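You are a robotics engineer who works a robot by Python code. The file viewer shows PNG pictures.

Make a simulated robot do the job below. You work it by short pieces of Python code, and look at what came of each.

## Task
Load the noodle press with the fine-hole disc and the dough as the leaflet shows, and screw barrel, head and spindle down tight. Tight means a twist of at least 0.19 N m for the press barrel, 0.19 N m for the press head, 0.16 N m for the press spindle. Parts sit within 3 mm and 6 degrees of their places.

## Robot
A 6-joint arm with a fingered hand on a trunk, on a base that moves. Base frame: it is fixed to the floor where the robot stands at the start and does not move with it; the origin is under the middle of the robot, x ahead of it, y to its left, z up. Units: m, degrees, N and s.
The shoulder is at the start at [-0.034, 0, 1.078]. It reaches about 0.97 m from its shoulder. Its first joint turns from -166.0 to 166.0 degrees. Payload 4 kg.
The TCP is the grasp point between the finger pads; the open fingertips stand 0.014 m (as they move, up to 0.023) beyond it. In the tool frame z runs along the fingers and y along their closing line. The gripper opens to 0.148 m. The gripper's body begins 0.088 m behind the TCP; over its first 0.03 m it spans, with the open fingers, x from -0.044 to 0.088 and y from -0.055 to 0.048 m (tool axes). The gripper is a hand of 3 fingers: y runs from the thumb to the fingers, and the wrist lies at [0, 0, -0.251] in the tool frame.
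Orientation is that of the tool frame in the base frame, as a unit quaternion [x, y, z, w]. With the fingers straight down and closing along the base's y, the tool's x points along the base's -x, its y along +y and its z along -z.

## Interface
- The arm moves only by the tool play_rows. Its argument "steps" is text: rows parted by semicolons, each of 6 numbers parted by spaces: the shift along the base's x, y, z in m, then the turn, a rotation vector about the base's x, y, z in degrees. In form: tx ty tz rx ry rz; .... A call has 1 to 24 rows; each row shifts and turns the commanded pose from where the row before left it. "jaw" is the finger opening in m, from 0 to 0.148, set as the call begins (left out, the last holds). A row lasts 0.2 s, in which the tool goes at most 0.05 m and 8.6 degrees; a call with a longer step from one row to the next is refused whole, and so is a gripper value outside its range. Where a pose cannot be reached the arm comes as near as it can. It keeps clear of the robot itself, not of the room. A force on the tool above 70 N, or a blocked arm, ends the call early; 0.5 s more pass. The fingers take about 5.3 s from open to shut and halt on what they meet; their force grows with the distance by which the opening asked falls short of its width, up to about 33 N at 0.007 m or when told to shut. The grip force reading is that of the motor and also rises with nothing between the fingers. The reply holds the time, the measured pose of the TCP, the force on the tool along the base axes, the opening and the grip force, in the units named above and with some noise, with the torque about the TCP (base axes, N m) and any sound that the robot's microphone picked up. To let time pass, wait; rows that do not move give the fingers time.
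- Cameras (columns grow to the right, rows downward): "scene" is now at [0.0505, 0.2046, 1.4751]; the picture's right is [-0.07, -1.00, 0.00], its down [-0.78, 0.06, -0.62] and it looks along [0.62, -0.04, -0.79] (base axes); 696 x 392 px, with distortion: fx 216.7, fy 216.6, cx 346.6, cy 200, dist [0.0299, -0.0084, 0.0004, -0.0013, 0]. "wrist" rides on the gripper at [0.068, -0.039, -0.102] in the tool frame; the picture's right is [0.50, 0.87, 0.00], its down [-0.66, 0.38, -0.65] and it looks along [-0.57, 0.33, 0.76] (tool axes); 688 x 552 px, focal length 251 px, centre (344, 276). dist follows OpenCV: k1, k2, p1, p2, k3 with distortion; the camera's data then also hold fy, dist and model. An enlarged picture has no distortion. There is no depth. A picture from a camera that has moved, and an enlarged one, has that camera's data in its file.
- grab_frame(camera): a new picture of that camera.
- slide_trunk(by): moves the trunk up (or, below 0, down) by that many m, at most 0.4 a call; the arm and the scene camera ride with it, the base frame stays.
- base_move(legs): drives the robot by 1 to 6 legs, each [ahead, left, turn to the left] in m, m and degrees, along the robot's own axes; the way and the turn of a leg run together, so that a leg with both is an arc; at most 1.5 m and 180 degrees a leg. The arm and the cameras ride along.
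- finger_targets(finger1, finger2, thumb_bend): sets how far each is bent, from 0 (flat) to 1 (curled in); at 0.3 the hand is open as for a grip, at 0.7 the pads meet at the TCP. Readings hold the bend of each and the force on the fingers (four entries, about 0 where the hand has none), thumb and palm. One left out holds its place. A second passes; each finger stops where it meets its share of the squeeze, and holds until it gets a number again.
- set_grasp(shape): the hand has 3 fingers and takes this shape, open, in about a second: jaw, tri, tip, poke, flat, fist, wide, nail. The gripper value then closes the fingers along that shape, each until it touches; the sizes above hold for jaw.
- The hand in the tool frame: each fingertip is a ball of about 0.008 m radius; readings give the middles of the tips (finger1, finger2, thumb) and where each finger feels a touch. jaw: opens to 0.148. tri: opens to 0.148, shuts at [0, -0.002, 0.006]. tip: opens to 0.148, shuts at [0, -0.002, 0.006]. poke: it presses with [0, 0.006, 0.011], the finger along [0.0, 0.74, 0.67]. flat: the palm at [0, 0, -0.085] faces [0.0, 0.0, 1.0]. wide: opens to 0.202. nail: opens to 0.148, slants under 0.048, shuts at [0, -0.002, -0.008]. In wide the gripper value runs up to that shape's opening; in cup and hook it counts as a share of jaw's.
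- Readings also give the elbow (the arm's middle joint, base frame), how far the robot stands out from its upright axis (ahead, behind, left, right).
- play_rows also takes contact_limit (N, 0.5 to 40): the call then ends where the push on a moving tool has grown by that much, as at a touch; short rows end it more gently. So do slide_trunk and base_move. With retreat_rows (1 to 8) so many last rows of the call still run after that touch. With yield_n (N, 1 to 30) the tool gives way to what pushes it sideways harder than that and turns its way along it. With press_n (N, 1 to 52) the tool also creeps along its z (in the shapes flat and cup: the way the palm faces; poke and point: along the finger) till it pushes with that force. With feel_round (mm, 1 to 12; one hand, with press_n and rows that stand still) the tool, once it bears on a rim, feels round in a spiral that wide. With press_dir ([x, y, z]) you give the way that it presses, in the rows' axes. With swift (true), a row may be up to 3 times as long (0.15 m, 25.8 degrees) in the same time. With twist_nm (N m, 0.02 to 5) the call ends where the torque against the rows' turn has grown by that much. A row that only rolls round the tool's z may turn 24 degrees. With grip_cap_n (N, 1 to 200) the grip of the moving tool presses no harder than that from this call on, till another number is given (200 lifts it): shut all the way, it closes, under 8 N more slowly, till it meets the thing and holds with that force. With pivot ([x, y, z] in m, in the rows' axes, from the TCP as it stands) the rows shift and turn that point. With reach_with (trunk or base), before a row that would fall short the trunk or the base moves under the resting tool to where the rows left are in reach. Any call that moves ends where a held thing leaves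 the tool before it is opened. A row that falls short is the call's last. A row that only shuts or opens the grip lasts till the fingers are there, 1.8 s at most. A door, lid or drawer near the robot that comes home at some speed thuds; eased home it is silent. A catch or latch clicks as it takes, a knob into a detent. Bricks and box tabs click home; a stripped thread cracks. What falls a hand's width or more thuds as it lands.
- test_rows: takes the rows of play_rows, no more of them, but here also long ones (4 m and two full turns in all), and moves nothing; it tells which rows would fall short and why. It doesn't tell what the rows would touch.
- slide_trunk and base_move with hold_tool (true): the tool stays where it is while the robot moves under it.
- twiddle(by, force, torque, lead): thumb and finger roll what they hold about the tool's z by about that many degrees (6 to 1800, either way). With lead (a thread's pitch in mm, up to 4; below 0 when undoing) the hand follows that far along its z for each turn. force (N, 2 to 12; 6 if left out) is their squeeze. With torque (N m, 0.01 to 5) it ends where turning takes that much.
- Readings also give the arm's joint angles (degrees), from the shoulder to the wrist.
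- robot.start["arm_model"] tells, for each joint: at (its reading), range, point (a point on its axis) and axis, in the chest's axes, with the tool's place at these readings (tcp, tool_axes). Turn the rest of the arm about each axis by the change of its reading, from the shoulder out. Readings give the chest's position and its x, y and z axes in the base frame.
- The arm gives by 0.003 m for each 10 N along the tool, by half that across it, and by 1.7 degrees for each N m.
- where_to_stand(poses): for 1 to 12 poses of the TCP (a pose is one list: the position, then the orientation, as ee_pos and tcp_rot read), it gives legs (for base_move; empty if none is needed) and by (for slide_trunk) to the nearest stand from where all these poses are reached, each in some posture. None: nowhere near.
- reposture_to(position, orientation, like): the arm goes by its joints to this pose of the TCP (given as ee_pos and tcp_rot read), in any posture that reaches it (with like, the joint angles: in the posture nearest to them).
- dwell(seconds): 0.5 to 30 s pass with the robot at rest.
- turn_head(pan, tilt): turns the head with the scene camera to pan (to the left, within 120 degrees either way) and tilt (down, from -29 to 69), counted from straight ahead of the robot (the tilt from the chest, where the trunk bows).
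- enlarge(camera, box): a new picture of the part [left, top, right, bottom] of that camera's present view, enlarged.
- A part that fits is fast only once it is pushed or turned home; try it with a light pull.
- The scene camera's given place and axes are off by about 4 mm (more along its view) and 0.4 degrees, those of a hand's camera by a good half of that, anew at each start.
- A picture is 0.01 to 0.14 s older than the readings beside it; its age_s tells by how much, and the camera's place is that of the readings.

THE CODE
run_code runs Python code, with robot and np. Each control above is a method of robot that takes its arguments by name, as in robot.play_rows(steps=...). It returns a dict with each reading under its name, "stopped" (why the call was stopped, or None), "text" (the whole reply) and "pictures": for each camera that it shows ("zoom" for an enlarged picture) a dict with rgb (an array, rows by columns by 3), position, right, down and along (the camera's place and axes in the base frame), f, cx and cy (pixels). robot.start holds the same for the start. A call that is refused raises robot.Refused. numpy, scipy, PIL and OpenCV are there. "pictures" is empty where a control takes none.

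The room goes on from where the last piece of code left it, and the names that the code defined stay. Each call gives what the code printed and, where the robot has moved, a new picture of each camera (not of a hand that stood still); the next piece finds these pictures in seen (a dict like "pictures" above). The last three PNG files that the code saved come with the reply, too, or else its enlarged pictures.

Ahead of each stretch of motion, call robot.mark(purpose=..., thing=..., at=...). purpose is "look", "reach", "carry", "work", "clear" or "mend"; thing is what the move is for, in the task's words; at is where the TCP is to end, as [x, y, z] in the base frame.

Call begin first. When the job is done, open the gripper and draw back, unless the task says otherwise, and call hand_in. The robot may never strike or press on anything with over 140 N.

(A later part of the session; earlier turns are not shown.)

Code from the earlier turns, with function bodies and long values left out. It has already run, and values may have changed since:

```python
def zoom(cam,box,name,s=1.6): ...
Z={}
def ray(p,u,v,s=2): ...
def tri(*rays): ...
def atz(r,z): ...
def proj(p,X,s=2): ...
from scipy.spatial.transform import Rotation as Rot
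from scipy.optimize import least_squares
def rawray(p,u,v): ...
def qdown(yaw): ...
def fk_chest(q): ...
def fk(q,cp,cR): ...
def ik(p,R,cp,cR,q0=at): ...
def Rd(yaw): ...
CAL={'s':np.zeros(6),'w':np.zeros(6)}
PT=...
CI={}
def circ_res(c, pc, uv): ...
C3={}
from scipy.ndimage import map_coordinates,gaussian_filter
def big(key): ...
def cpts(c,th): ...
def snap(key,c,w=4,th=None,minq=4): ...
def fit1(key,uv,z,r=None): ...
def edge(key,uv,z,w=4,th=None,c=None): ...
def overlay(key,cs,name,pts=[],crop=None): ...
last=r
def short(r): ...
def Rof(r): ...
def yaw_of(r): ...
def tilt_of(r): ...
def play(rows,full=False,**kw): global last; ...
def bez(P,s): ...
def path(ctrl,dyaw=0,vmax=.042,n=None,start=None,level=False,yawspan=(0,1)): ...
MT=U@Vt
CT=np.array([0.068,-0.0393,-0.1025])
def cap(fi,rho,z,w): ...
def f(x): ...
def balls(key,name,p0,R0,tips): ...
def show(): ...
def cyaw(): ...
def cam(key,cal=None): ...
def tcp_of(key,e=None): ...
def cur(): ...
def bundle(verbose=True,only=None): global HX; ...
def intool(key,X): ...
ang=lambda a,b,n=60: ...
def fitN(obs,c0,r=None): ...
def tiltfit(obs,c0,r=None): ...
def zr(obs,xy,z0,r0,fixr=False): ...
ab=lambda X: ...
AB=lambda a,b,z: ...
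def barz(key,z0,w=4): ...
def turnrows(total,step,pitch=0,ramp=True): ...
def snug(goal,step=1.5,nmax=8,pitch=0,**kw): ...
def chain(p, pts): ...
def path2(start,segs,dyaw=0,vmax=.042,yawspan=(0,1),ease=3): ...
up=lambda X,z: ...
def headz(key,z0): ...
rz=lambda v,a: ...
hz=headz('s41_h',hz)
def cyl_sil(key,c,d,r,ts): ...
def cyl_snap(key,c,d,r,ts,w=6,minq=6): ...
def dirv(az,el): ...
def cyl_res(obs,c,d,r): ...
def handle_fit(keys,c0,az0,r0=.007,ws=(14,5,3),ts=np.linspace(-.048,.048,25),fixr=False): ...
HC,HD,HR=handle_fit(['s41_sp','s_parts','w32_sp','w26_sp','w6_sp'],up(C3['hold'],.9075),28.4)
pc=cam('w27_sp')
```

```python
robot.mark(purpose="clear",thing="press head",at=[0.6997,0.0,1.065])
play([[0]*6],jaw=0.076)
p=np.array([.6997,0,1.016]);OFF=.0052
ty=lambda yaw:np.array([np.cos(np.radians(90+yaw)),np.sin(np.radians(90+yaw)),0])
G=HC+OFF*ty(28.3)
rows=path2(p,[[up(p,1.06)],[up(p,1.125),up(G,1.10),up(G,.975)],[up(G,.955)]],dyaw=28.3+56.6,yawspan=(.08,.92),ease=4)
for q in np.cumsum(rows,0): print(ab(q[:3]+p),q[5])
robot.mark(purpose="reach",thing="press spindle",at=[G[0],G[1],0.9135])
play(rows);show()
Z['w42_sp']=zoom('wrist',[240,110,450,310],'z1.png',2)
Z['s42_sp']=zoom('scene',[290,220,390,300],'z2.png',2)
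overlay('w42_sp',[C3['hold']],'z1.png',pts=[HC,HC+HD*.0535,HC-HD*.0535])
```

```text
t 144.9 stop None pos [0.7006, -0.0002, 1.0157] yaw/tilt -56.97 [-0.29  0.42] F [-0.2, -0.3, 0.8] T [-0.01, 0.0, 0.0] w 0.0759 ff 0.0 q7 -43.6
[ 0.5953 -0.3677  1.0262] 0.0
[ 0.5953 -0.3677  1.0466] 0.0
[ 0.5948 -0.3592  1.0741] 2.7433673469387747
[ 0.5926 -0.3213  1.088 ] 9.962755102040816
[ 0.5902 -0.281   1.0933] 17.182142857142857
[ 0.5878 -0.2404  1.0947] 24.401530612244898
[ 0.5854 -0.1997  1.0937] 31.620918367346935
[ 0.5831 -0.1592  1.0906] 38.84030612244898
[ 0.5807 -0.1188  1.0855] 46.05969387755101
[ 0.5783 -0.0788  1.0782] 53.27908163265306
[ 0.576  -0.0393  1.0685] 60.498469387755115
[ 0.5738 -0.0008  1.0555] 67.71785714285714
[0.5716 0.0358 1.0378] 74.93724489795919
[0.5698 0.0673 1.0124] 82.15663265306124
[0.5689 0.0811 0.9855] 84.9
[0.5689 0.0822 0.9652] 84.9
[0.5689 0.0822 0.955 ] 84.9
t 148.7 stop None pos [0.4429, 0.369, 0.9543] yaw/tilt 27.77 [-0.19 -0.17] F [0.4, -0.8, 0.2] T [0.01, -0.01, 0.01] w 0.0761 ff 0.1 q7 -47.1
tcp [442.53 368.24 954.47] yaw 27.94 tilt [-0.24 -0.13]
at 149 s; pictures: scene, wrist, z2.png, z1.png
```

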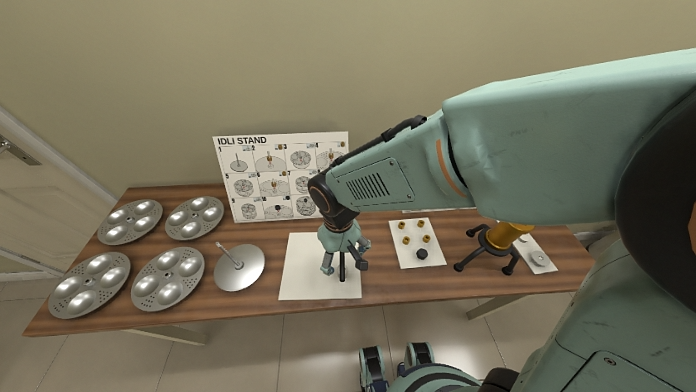

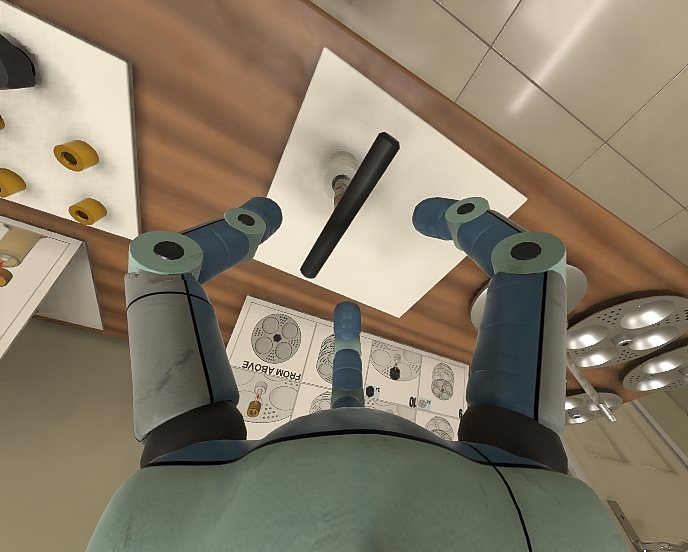

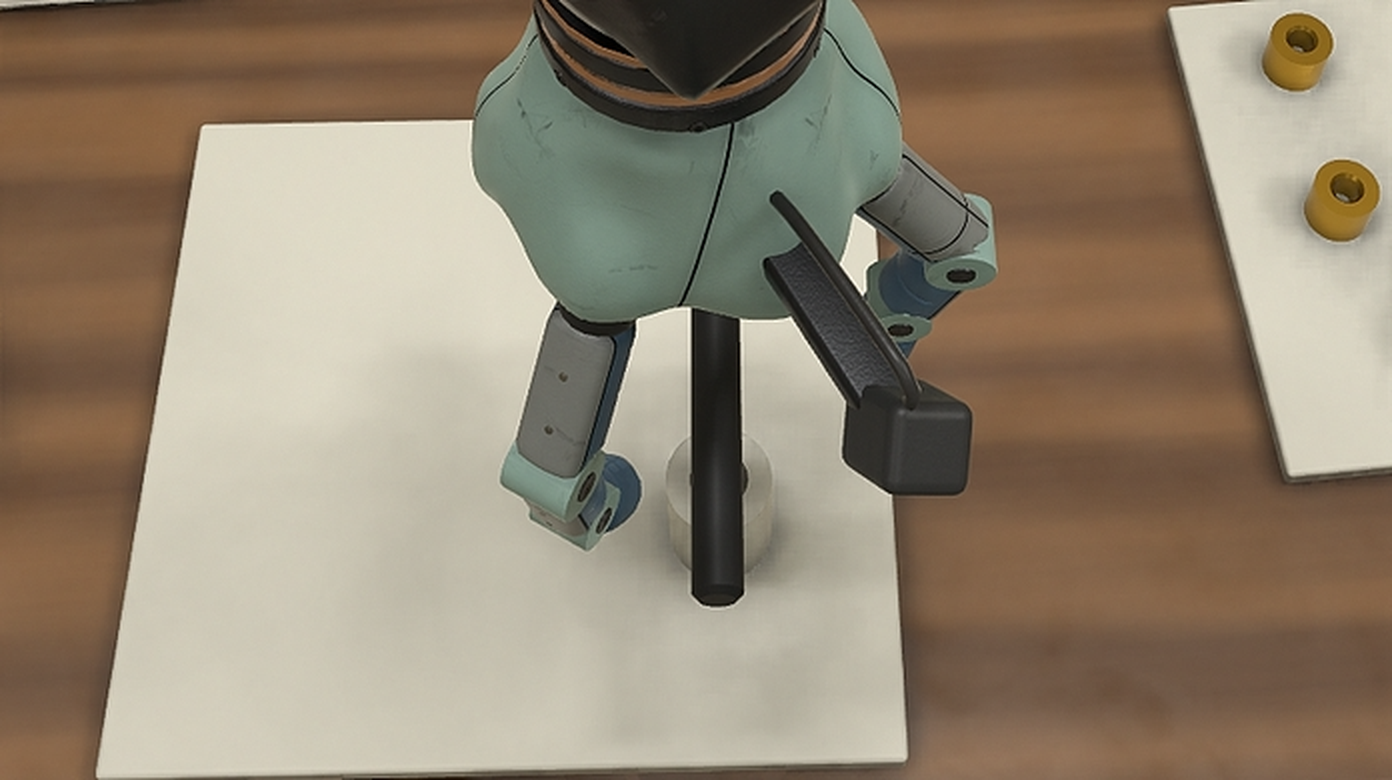

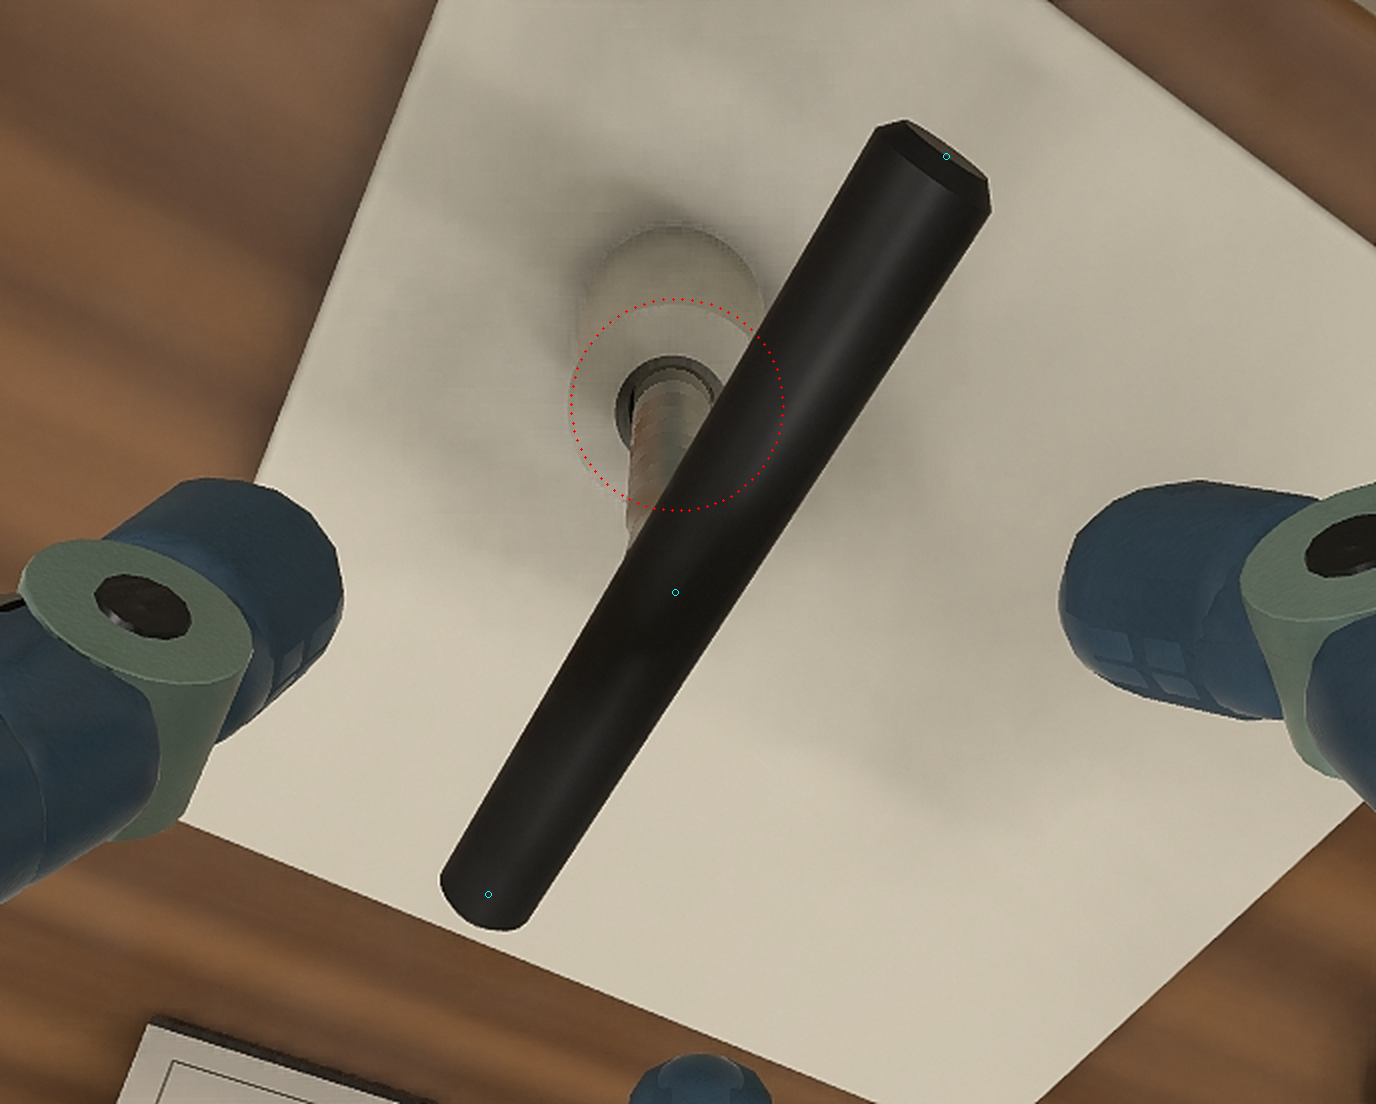

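```python
CI['holdin']=[edge('w42_sp',[(615,410),(670,356),(722,385),(630,449)],.8485,3,th=ang(200,370)),edge('w32_sp',[(652,337),(715,295),(794,355),(770,390)],.8485,3),edge('w32_h',[(127,985),(200,932),(302,1005),(270,1049)],.8485,3),edge('w6_sp',[(642,478),(720,437),(752,446),(660,489)],.8485,3)]
C3['holdin']=np.r_[C3['hold'][:3],.0085]
CI['hold'].append(edge('w42_sp',[(565,410),(671,304),(752,341),(600,489)],.8485,3,th=ang(195,390)))
Z['w42_full']=robot.grab_frame(camera='wrist')['pictures']['wrist']
PT['m3'].append(('w42_full',2*324.3,2*47.5));PT['m4'].append(('w42_full',2*527.5,2*200));PT['m1'].append(('w42_full',2*398.5,2*317.5))
bundle(only=['w42','hold','holdin','m1','m3','m4'])
p,R=tcp_of('w42_sp');print(p,np.degrees(R[:2,2]),np.degrees(np.arctan2(-R[1,0],-R[0,0])))
HC,HD,HR=handle_fit(['s41_sp','s_parts','w32_sp','w26_sp','w6_sp','w42_sp'],up(C3['hold'],.9075),28.3,ws=(7,3))
G=HC+OFF*ty(28.3);print(G-p)
```

```text
w42_sp [0.4442 0.3644 0.8485 0.0088] 59
w32_sp [0.4433 0.3643 0.8485 0.0088] 71
w32_h [0.4433 0.3643 0.8485 0.0088] 70
w6_sp [0.4433 0.3643 0.8485 0.0087] 72
w42_sp [0.4442 0.3644 0.8485 0.016 ] 48
scene [0.2887 0.3474 0.2945] [-0.8133  1.801   1.9509] sd [0.6354 1.3615 1.6259]
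wrist [ 0.1908 -0.0565 -0.0769] [-1.7326 -1.1401 -2.1719] tool [ 1.1098 -2.6414 -0.9002] sd [0.0442 0.0451 0.0491] [0.2238 1.3184 1.5217]
w42 [ 0.0413  0.066  -0.0461] [ 0.4642 -0.1674 -0.5937]
m1 [0.4887 0.5989 0.803 ] [0.4 0.6 0.4]
m3 [0.4085 0.2834 0.8047] [0.3 0.7 0.4]
m4 [0.2951 0.4932 0.8057] [0.6 1.2 0.7 1.2]
hold [443.37 364.34 848.47  16.  ] [0.3 0.4 0.3 0.3]
holdin [443.38 364.32 848.48   8.76] [0.2 0.3 0.3 0.3]
hand [ 60.6897 -42.1147   8.6135  53.3416  -8.9803   8.0333] [0.3 0.4 0.4 0.5 0.2 0.4]
[0.4417 0.3681 0.9548] [-0.2782 -0.1571] 28.020798771030357
handle [443.4    364.2923 907.452 ] az 28.298171308899168 el 0.013680211150308505 r 6.9325134895153475 [('s41_sp', 50, 0.05), ('s_parts', 50, 0.07), ('w32_sp', 39, 0.04), ('w26_sp', 26, 0.04), ('w6_sp', 48, 0.03), ('w42_sp', 50, 0.03)]
[-0.0008  0.0008 -0.0473]
at 149 s; pictures: none, as the robot has not moved
```

```python
rows=path([up(G,.94),up(G,.9135)],start=p,vmax=.012,dyaw=.3);rows[:,3]+=.12/len(rows);rows[:,4]+=-.2/len(rows)
play(rows,jaw=0.046);show()
Z['w43_sp']=zoom('wrist',[240,150,450,350],'z1.png',2)
c,d,r=handle_fit(['w43_sp'],HC,28.3,r0=HR,fixr=True,ws=(20,6,3));print(intool('w43_sp',c)*1e3)
```

```text
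t 150.4 stop None pos [0.4422, 0.37, 0.9137] yaw/tilt 28.24 [0.11 0.03] F [-0.2, 0.2, -0.2] T [-0.02, 0.01, -0.03] w 0.0454 ff 0.1 q7 -46.0
tcp [440.84 370.36 912.69] yaw 28.33 tilt [ 0.07 -0.05]
handle [442.7322 365.5327 906.759 ] az 28.33571445519434 el -0.4202614514936645 r 6.9325134895153475 [('w43_sp', 50, 0.0)]
[ 0.6249 -5.1426  5.9342]
at 150 s; pictures: scene, wrist, z1.png
```

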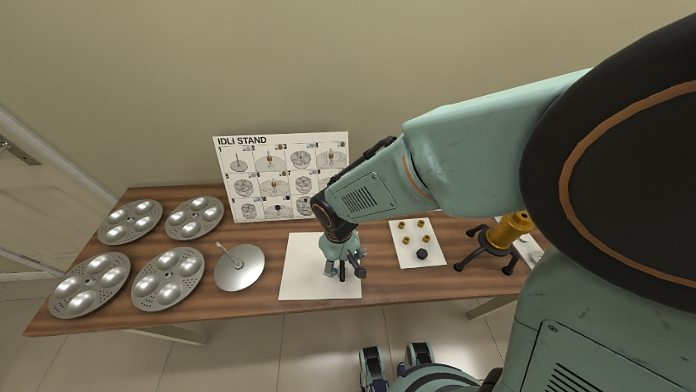

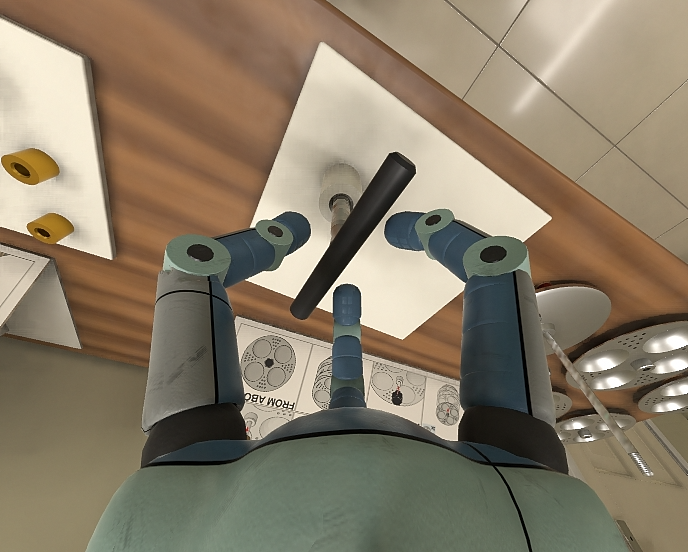

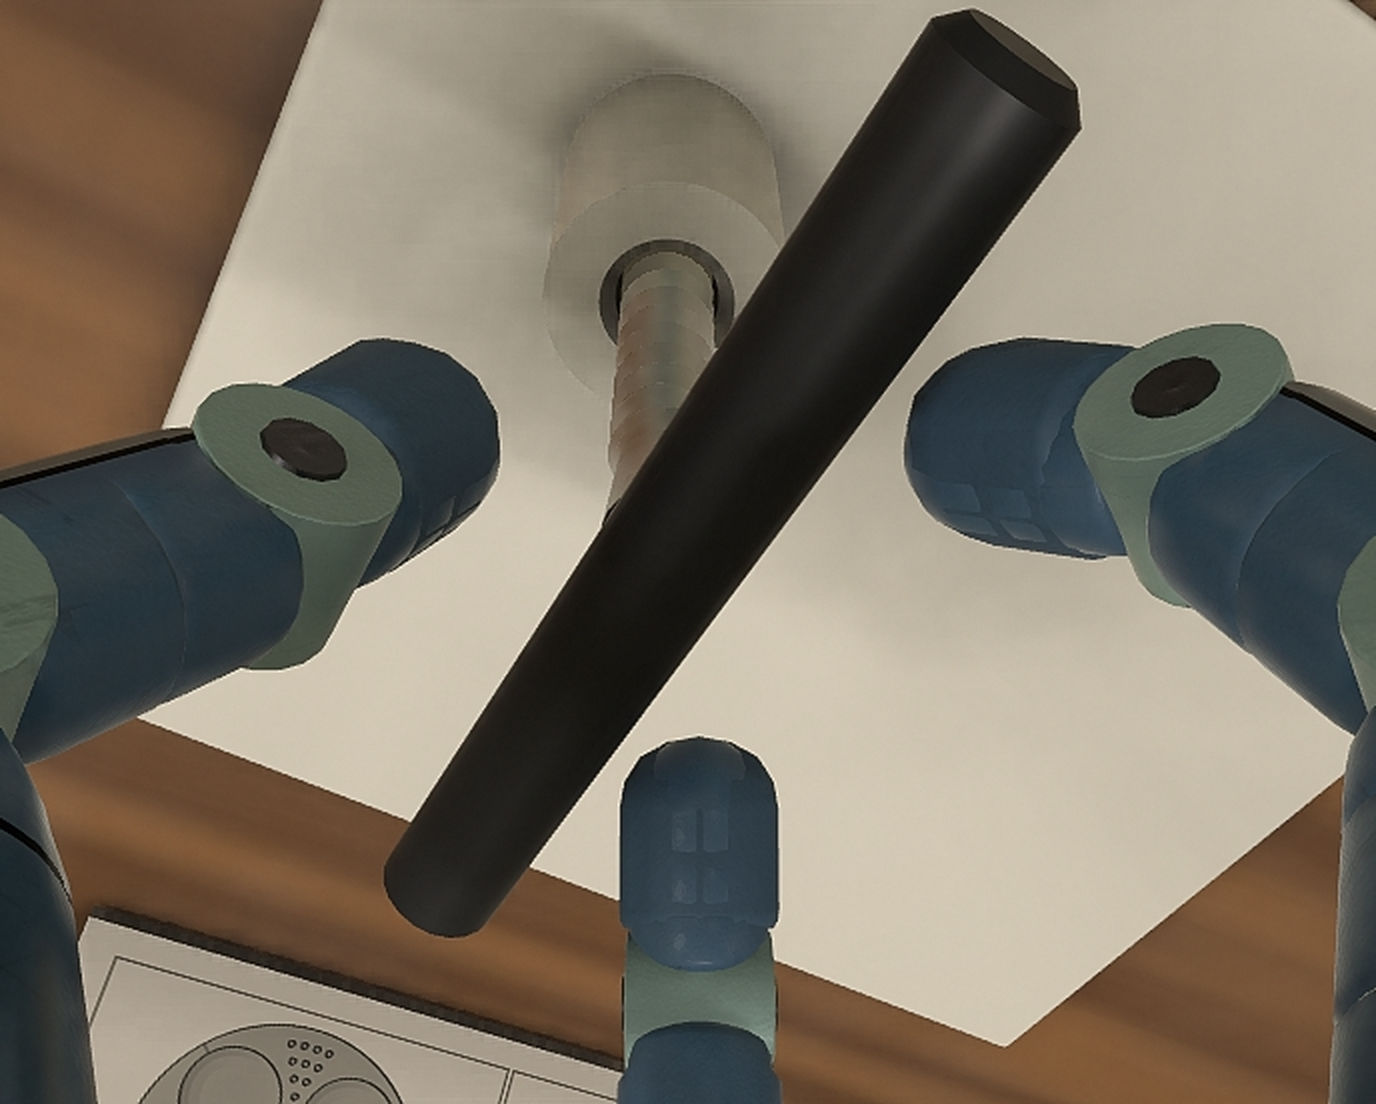

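```python
play([[0]*6]*3,jaw=0.008,grip_cap_n=12,full=True)
Z['w44_sp']=zoom('wrist',[240,145,450,345],'z1.png',2)
c,d,r=handle_fit(['w44_sp'],c,28.3,r0=HR,fixr=True,ws=(20,6,3),ts=np.r_[np.linspace(-.048,-.028,10),np.linspace(.028,.048,10)]);print(intool('w44_sp',c)*1e3)
```

```text
time: 151.9
ee_pos: [0.4423, 0.3697, 0.9132]
tcp_rot: [-0.244, 0.97, -0.001, 0.0]
ft_force: [0.2, -0.7, 0.9]
mean force: [0.13, -0.2, 0.09]
wrist_torque: [-0.08, -0.06, 0.02]
width: 0.0138
finger_force: 12.0
shape: jaw
bend: [0.7, 0.7, 0.66]
finger forces: [8.1, 8.1, 0.1, 0.0, 13.6, 0.0]
fingertips: [[0.0056, 0.0084, 0.0046], [-0.0075, 0.008, 0.0031], [0.0002, -0.015, 0.0062]]
touch: [[0.005, 0.0047, 0.002], [-0.0052, 0.0037, 0.0019], [-0.0001, -0.0097, 0.0051]]
joint angles: [-33.7, 9.9, 0.0, 126.5, -9.3, 36.1, -45.8]
elbow: [0.3659, 0.1495, 1.4198]
joints allow a turn about the tool's z of: [220.0, -120.0]
trunk travel left (down, up): [-0.23, 0.087]
robot x, y, heading: [0.3009, 0.0435, 31.5]
stands out: [0.351, 0.301, 0.34, 0.26]
chest position: [0.2477, 0.0105, 1.0825]
chest axes: [[0.8393, 0.5177, -0.1661], [-0.525, 0.8511, 0.0001], [0.1414, 0.0872, 0.9861]]
head pan, tilt: [-4.1, 51.8]
handle [442.5299 365.9084 909.7199] az 27.845898925494616 el -0.3921728137271896 r 6.9325134895153475 [('w44_sp', 40, 0.01)]
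[ 0.4521 -3.7081  3.6811]
at 152 s; pictures: scene, wrist, z1.png
```

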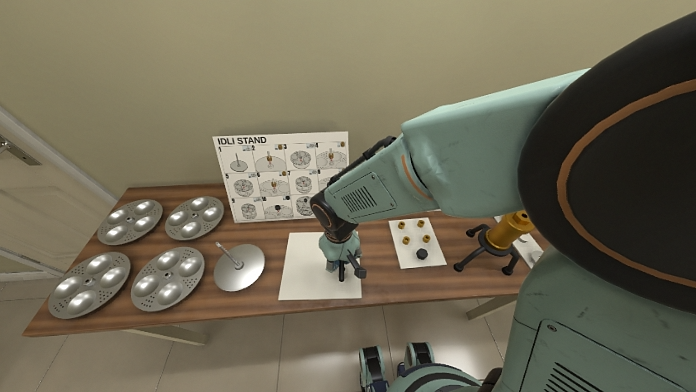

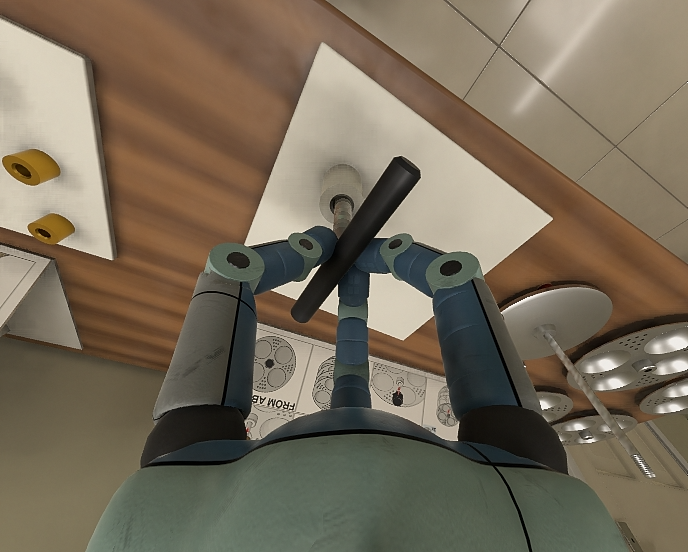

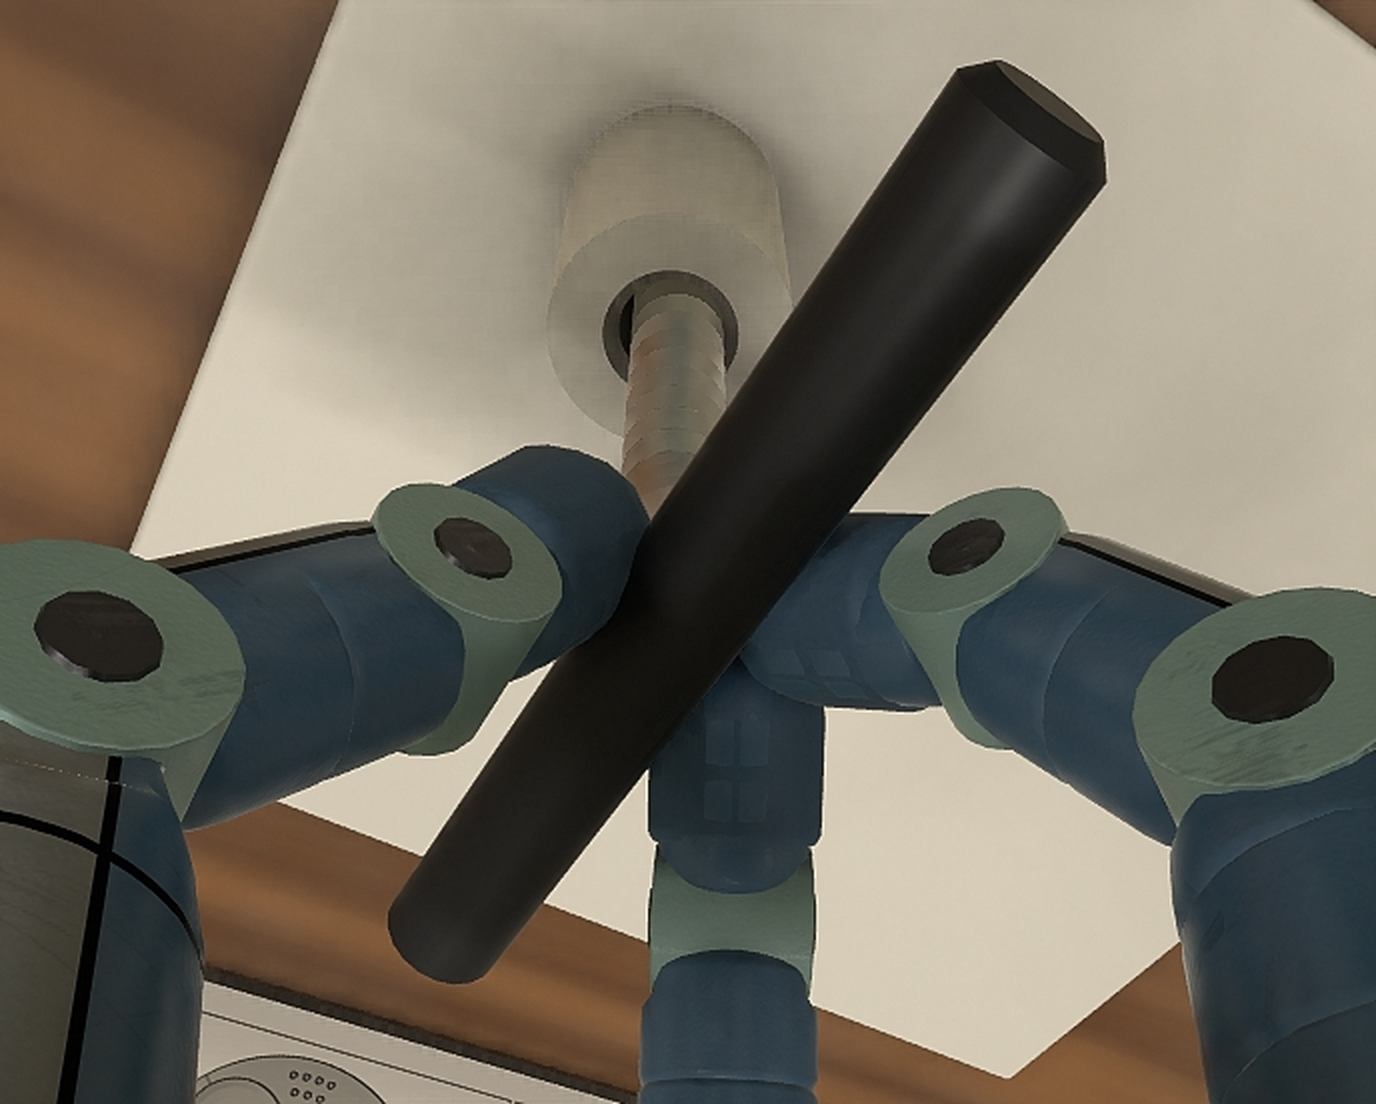

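```python
last=robot.dwell(seconds=1.0);print(last['text'])
Z['w45_sp']=zoom('wrist',[290,155,400,265],'z1.png',2)
Z['s45_sp']=zoom('scene',[315,245,375,295],'z2.png',2)
```

```text
time: 152.9
ee_pos: [0.4423, 0.3698, 0.9133]
tcp_rot: [-0.244, 0.97, -0.001, 0.0]
ft_force: [-0.7, -1.3, -0.1]
mean force: [0.4, -0.95, -0.17]
wrist_torque: [-0.09, -0.02, -0.04]
width: 0.0138
finger_force: 11.8
shape: jaw
bend: [0.7, 0.7, 0.66]
finger forces: [8.2, 8.0, 0.0, 0.0, 13.7, 0.1]
fingertips: [[0.0056, 0.0084, 0.0046], [-0.0075, 0.008, 0.0031], [0.0002, -0.015, 0.0062]]
touch: [[0.0055, 0.004, 0.0014], [-0.0062, 0.0039, 0.0024], [-0.0003, -0.0101, 0.0047]]
joint angles: [-33.7, 9.9, 0.0, 126.5, -9.3, 36.1, -45.8]
elbow: [0.3659, 0.1495, 1.4198]
trunk travel left (down, up): [-0.23, 0.087]
robot x, y, heading: [0.3009, 0.0435, 31.5]
stands out: [0.351, 0.301, 0.34, 0.26]
chest position: [0.2477, 0.0105, 1.0825]
chest axes: [[0.8393, 0.5177, -0.1661], [-0.525, 0.8511, 0.0001], [0.1414, 0.0871, 0.9861]]
head pan, tilt: [-4.1, 51.8]
at 153 s; pictures: scene, wrist, z1.png, z2.png
```

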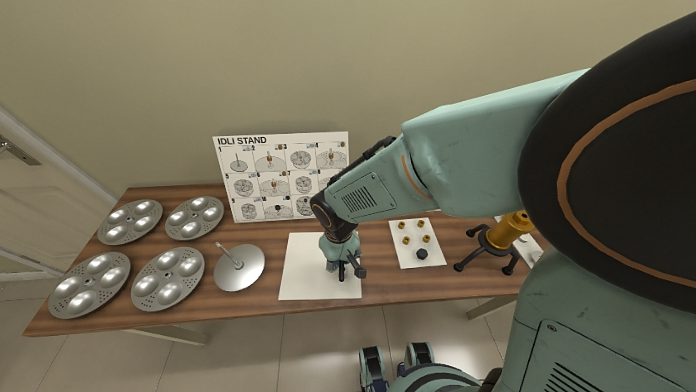

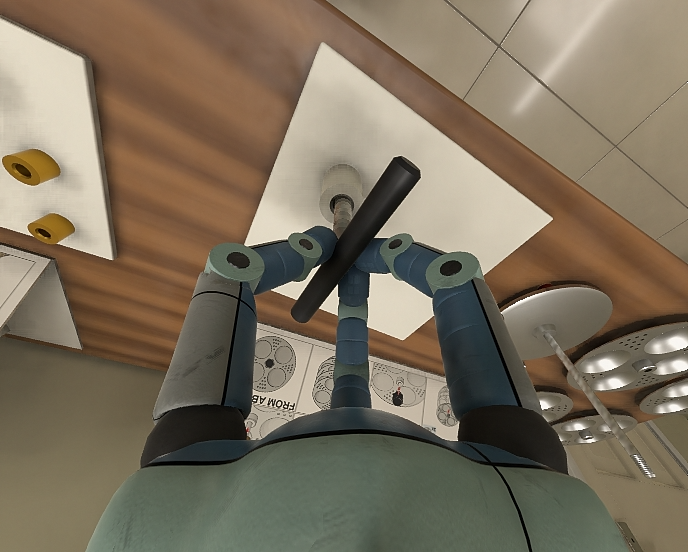

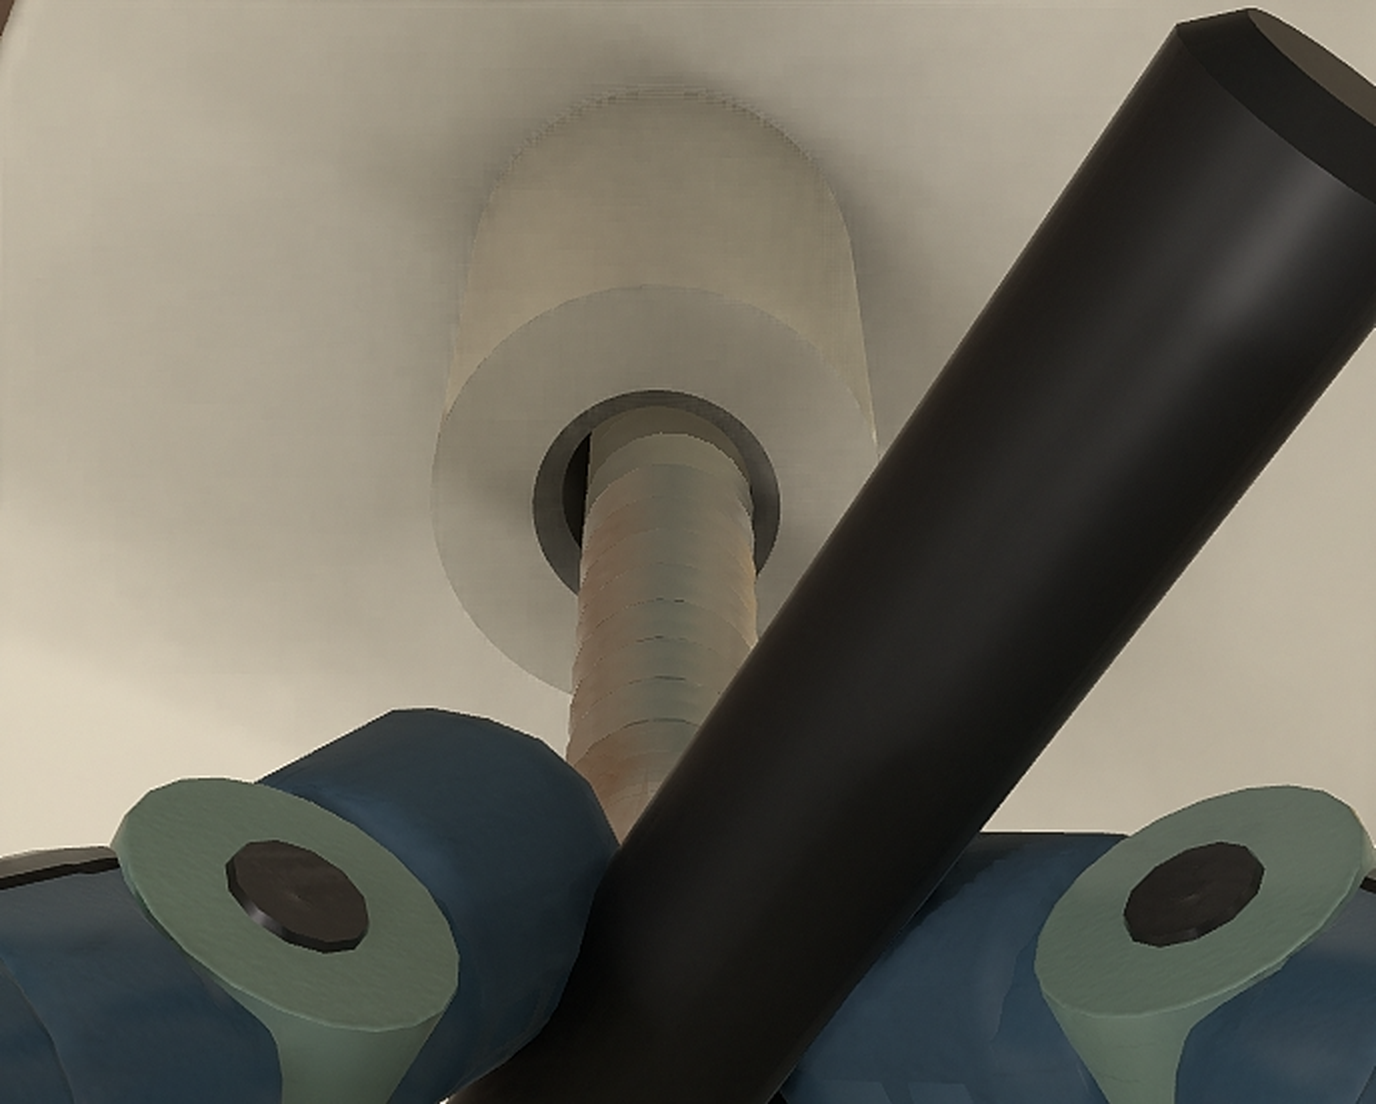

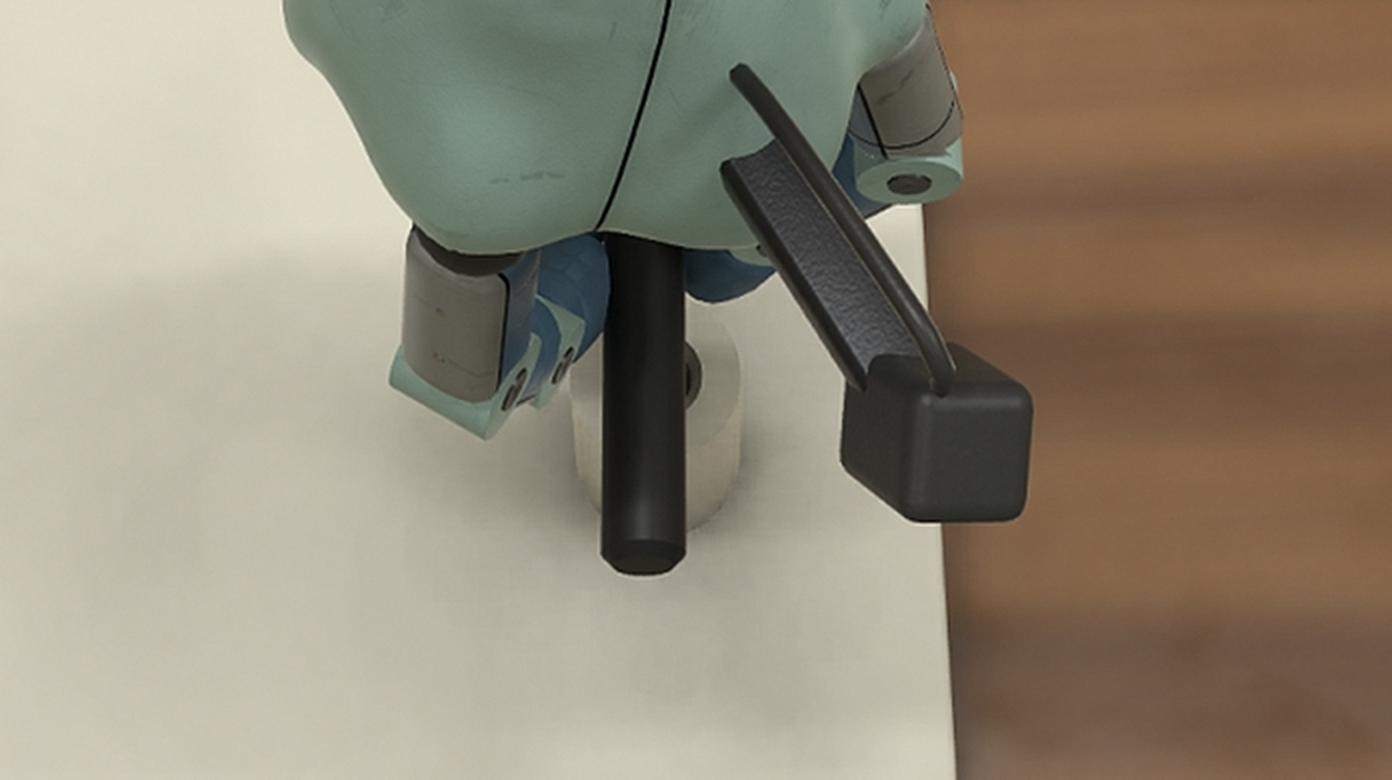

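```python
def toolray(u,v):
    M=MT@Rot.from_rotvec(CAL['w'][:3]).as_matrix();o=CT+MT@CAL['w'][3:]
    d=M@np.array([(u-344)/251.2,(v-276)/251.2,1]);return o,d/np.linalg.norm(d)
def joint(u,v,fi,w):
    a=np.radians({1:30,2:150,3:270}[fi]);n=np.array([-np.sin(a),np.cos(a),0]);o,d=toolray(u,v);X=o+d*(w-o@n)/(d@n)
    return np.round([1e3*(X[0]*np.cos(a)+X[1]*np.sin(a)),X[2]*1e3],1)
print('piston grip',joint(454,262,1,-.0086),joint(398,234,1,-.008))
print('open 46',joint(493,254,1,-.0086),joint(434,221,1,-.008))
print('open 76',joint(524,250,1,-.0086),joint(468,208,1,-.008))
```

```text
piston grip [ 45.1 -36.8] [30.3 -5.9]
open 46 [ 56.  -39.9] [45.9 -8.5]
open 76 [ 63.3 -42.9] [ 59.2 -10.1]
at 153 s; pictures: none, as the robot has not moved
```

```python
robot.mark(purpose="mend",thing="press spindle",at=[HC[0],HC[1],0.8715])
play([[0]*6],jaw=0.046)
s=-0.0051*ty(28.3)
rows=[np.r_[s[:2]*k,dz,0,0,0] for k,dz in [(0,-.005),(0,-.010),(.3,-.011),(.4,-.010),(.3,-.006)]]
play(rows);show()
Z['w46_sp']=zoom('wrist',[230,170,480,400],'z1.png',2)
p,R=tcp_of('w46_sp')
c,d,r=handle_fit(['w46_sp'],p+R@[0,0,-.036],28.3,r0=HR,fixr=True,ws=(25,8,3));print(intool('w46_sp',c)*1e3)
overlay('w46_sp',[C3['hold'],C3['holdin']],'z1.png',pts=[p+R@[0,0,.006],p+R@[0,0,.023]])
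```

```text
t 154.0 stop None pos [0.4422, 0.3701, 0.9137] yaw/tilt 28.24 [0. 0.] F [0.6, 0.9, -0.5] T [-0.02, 0.04, 0.01] w 0.0471 ff 0.0 q7 -46.0
t 155.4 stop None pos [0.4446, 0.3646, 0.8704] yaw/tilt 28.24 [0. 0.] F [0.6, 0.5, -0.3] T [0.04, -0.02, 0.0] w 0.047 ff 0.1 q7 -45.2
tcp [442.82 365.25 871.96] yaw 28.28 tilt [-0.03  0.07]
handle [442.5236 365.7862 907.5303] az 28.066437265539403 el -0.1489554602171878 r 6.9325134895153475 [('w46_sp', 50, 0.02)]
[  0.0003   0.6588 -35.567 ]
at 155 s; pictures: scene, wrist, z1.png
```

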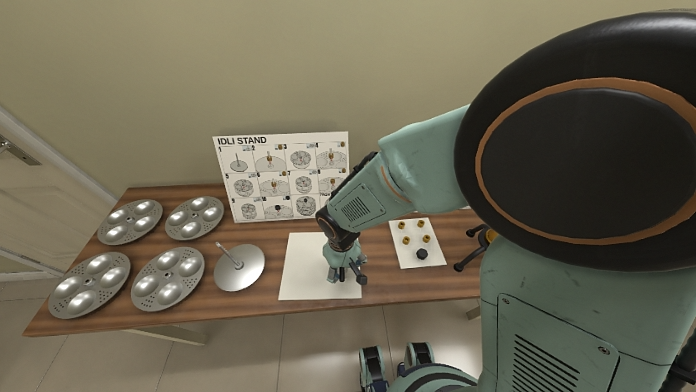

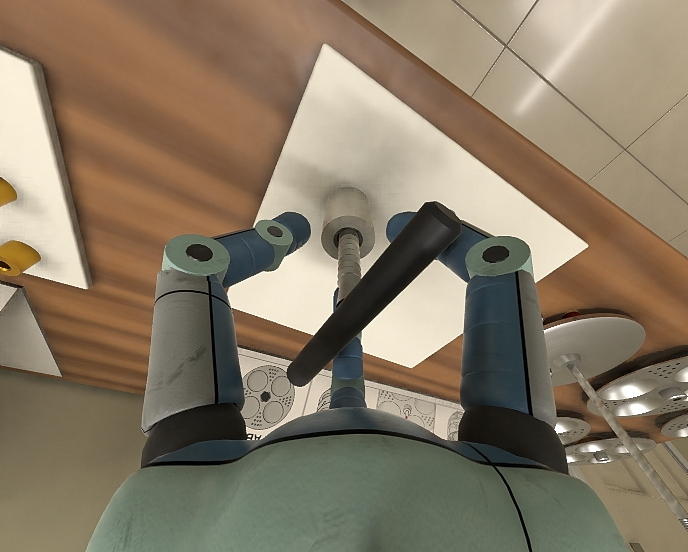

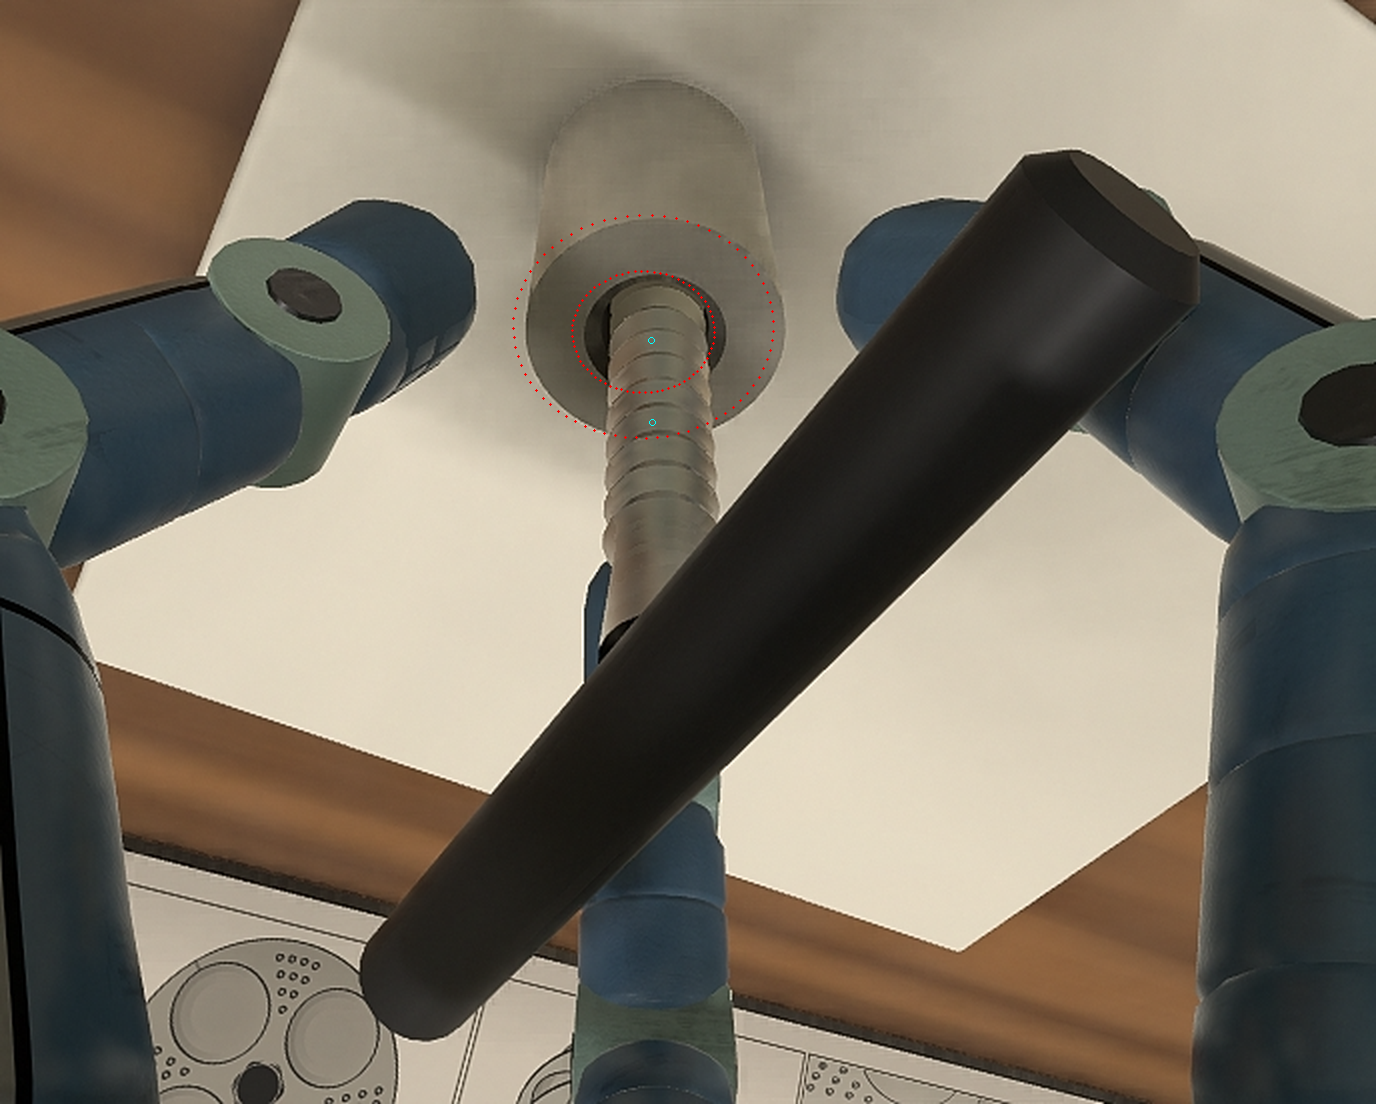

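```python
play([[0]*6]*4,jaw=0.003,grip_cap_n=12,full=True)
Z['w47_sp']=zoom('wrist',[230,170,480,400],'z1.png',2)
p,R=tcp_of('w47_sp')
c,d,r=handle_fit(['w47_sp'],p+R@[0,0,-.036],28.3,r0=HR,fixr=True,ws=(25,8,3));print(intool('w47_sp',c)*1e3)
```

```text
time: 158.0
ee_pos: [0.4445, 0.3646, 0.8701]
tcp_rot: [-0.244, 0.97, 0.0, 0.0]
ft_force: [0.1, 0.0, -0.1]
mean force: [-0.05, -0.25, 0.19]
wrist_torque: [-0.03, -0.02, 0.0]
width: 0.009
finger_force: 8.8
shape: jaw
bend: [0.68, 0.68, 0.68]
finger forces: [6.9, 6.3, 0.1, 0.0, 7.6, 0.1]
fingertips: [[0.0113, 0.0067, 0.0048], [-0.0106, 0.0055, 0.005], [0.0002, -0.0098, 0.0052]]
touch: [[0.0047, 0.0055, 0.0048], [-0.0046, 0.0043, 0.0045], [-0.0005, -0.0037, 0.0049]]
joint angles: [-32.4, 15.0, 0.0, 128.4, -10.8, 29.0, -45.1]
elbow: [0.3791, 0.1771, 1.4061]
joints allow a turn about the tool's z of: [220.0, -120.0]
trunk travel left (down, up): [-0.23, 0.087]
robot x, y, heading: [0.3009, 0.0435, 31.5]
stands out: [0.351, 0.301, 0.34, 0.26]
chest position: [0.2477, 0.0105, 1.0825]
chest axes: [[0.8393, 0.5177, -0.1661], [-0.525, 0.8511, 0.0], [0.1414, 0.0872, 0.9861]]
head pan, tilt: [-4.1, 51.8]
handle [445.7023 359.6858 920.4459] az 23.549489248996338 el 3.7161124437362125 r 6.9325134895153475 [('w47_sp', 15, 0.03)]
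[ -0.0038  -6.2368 -48.7053]
at 158 s; pictures: scene, wrist, z1.png
```

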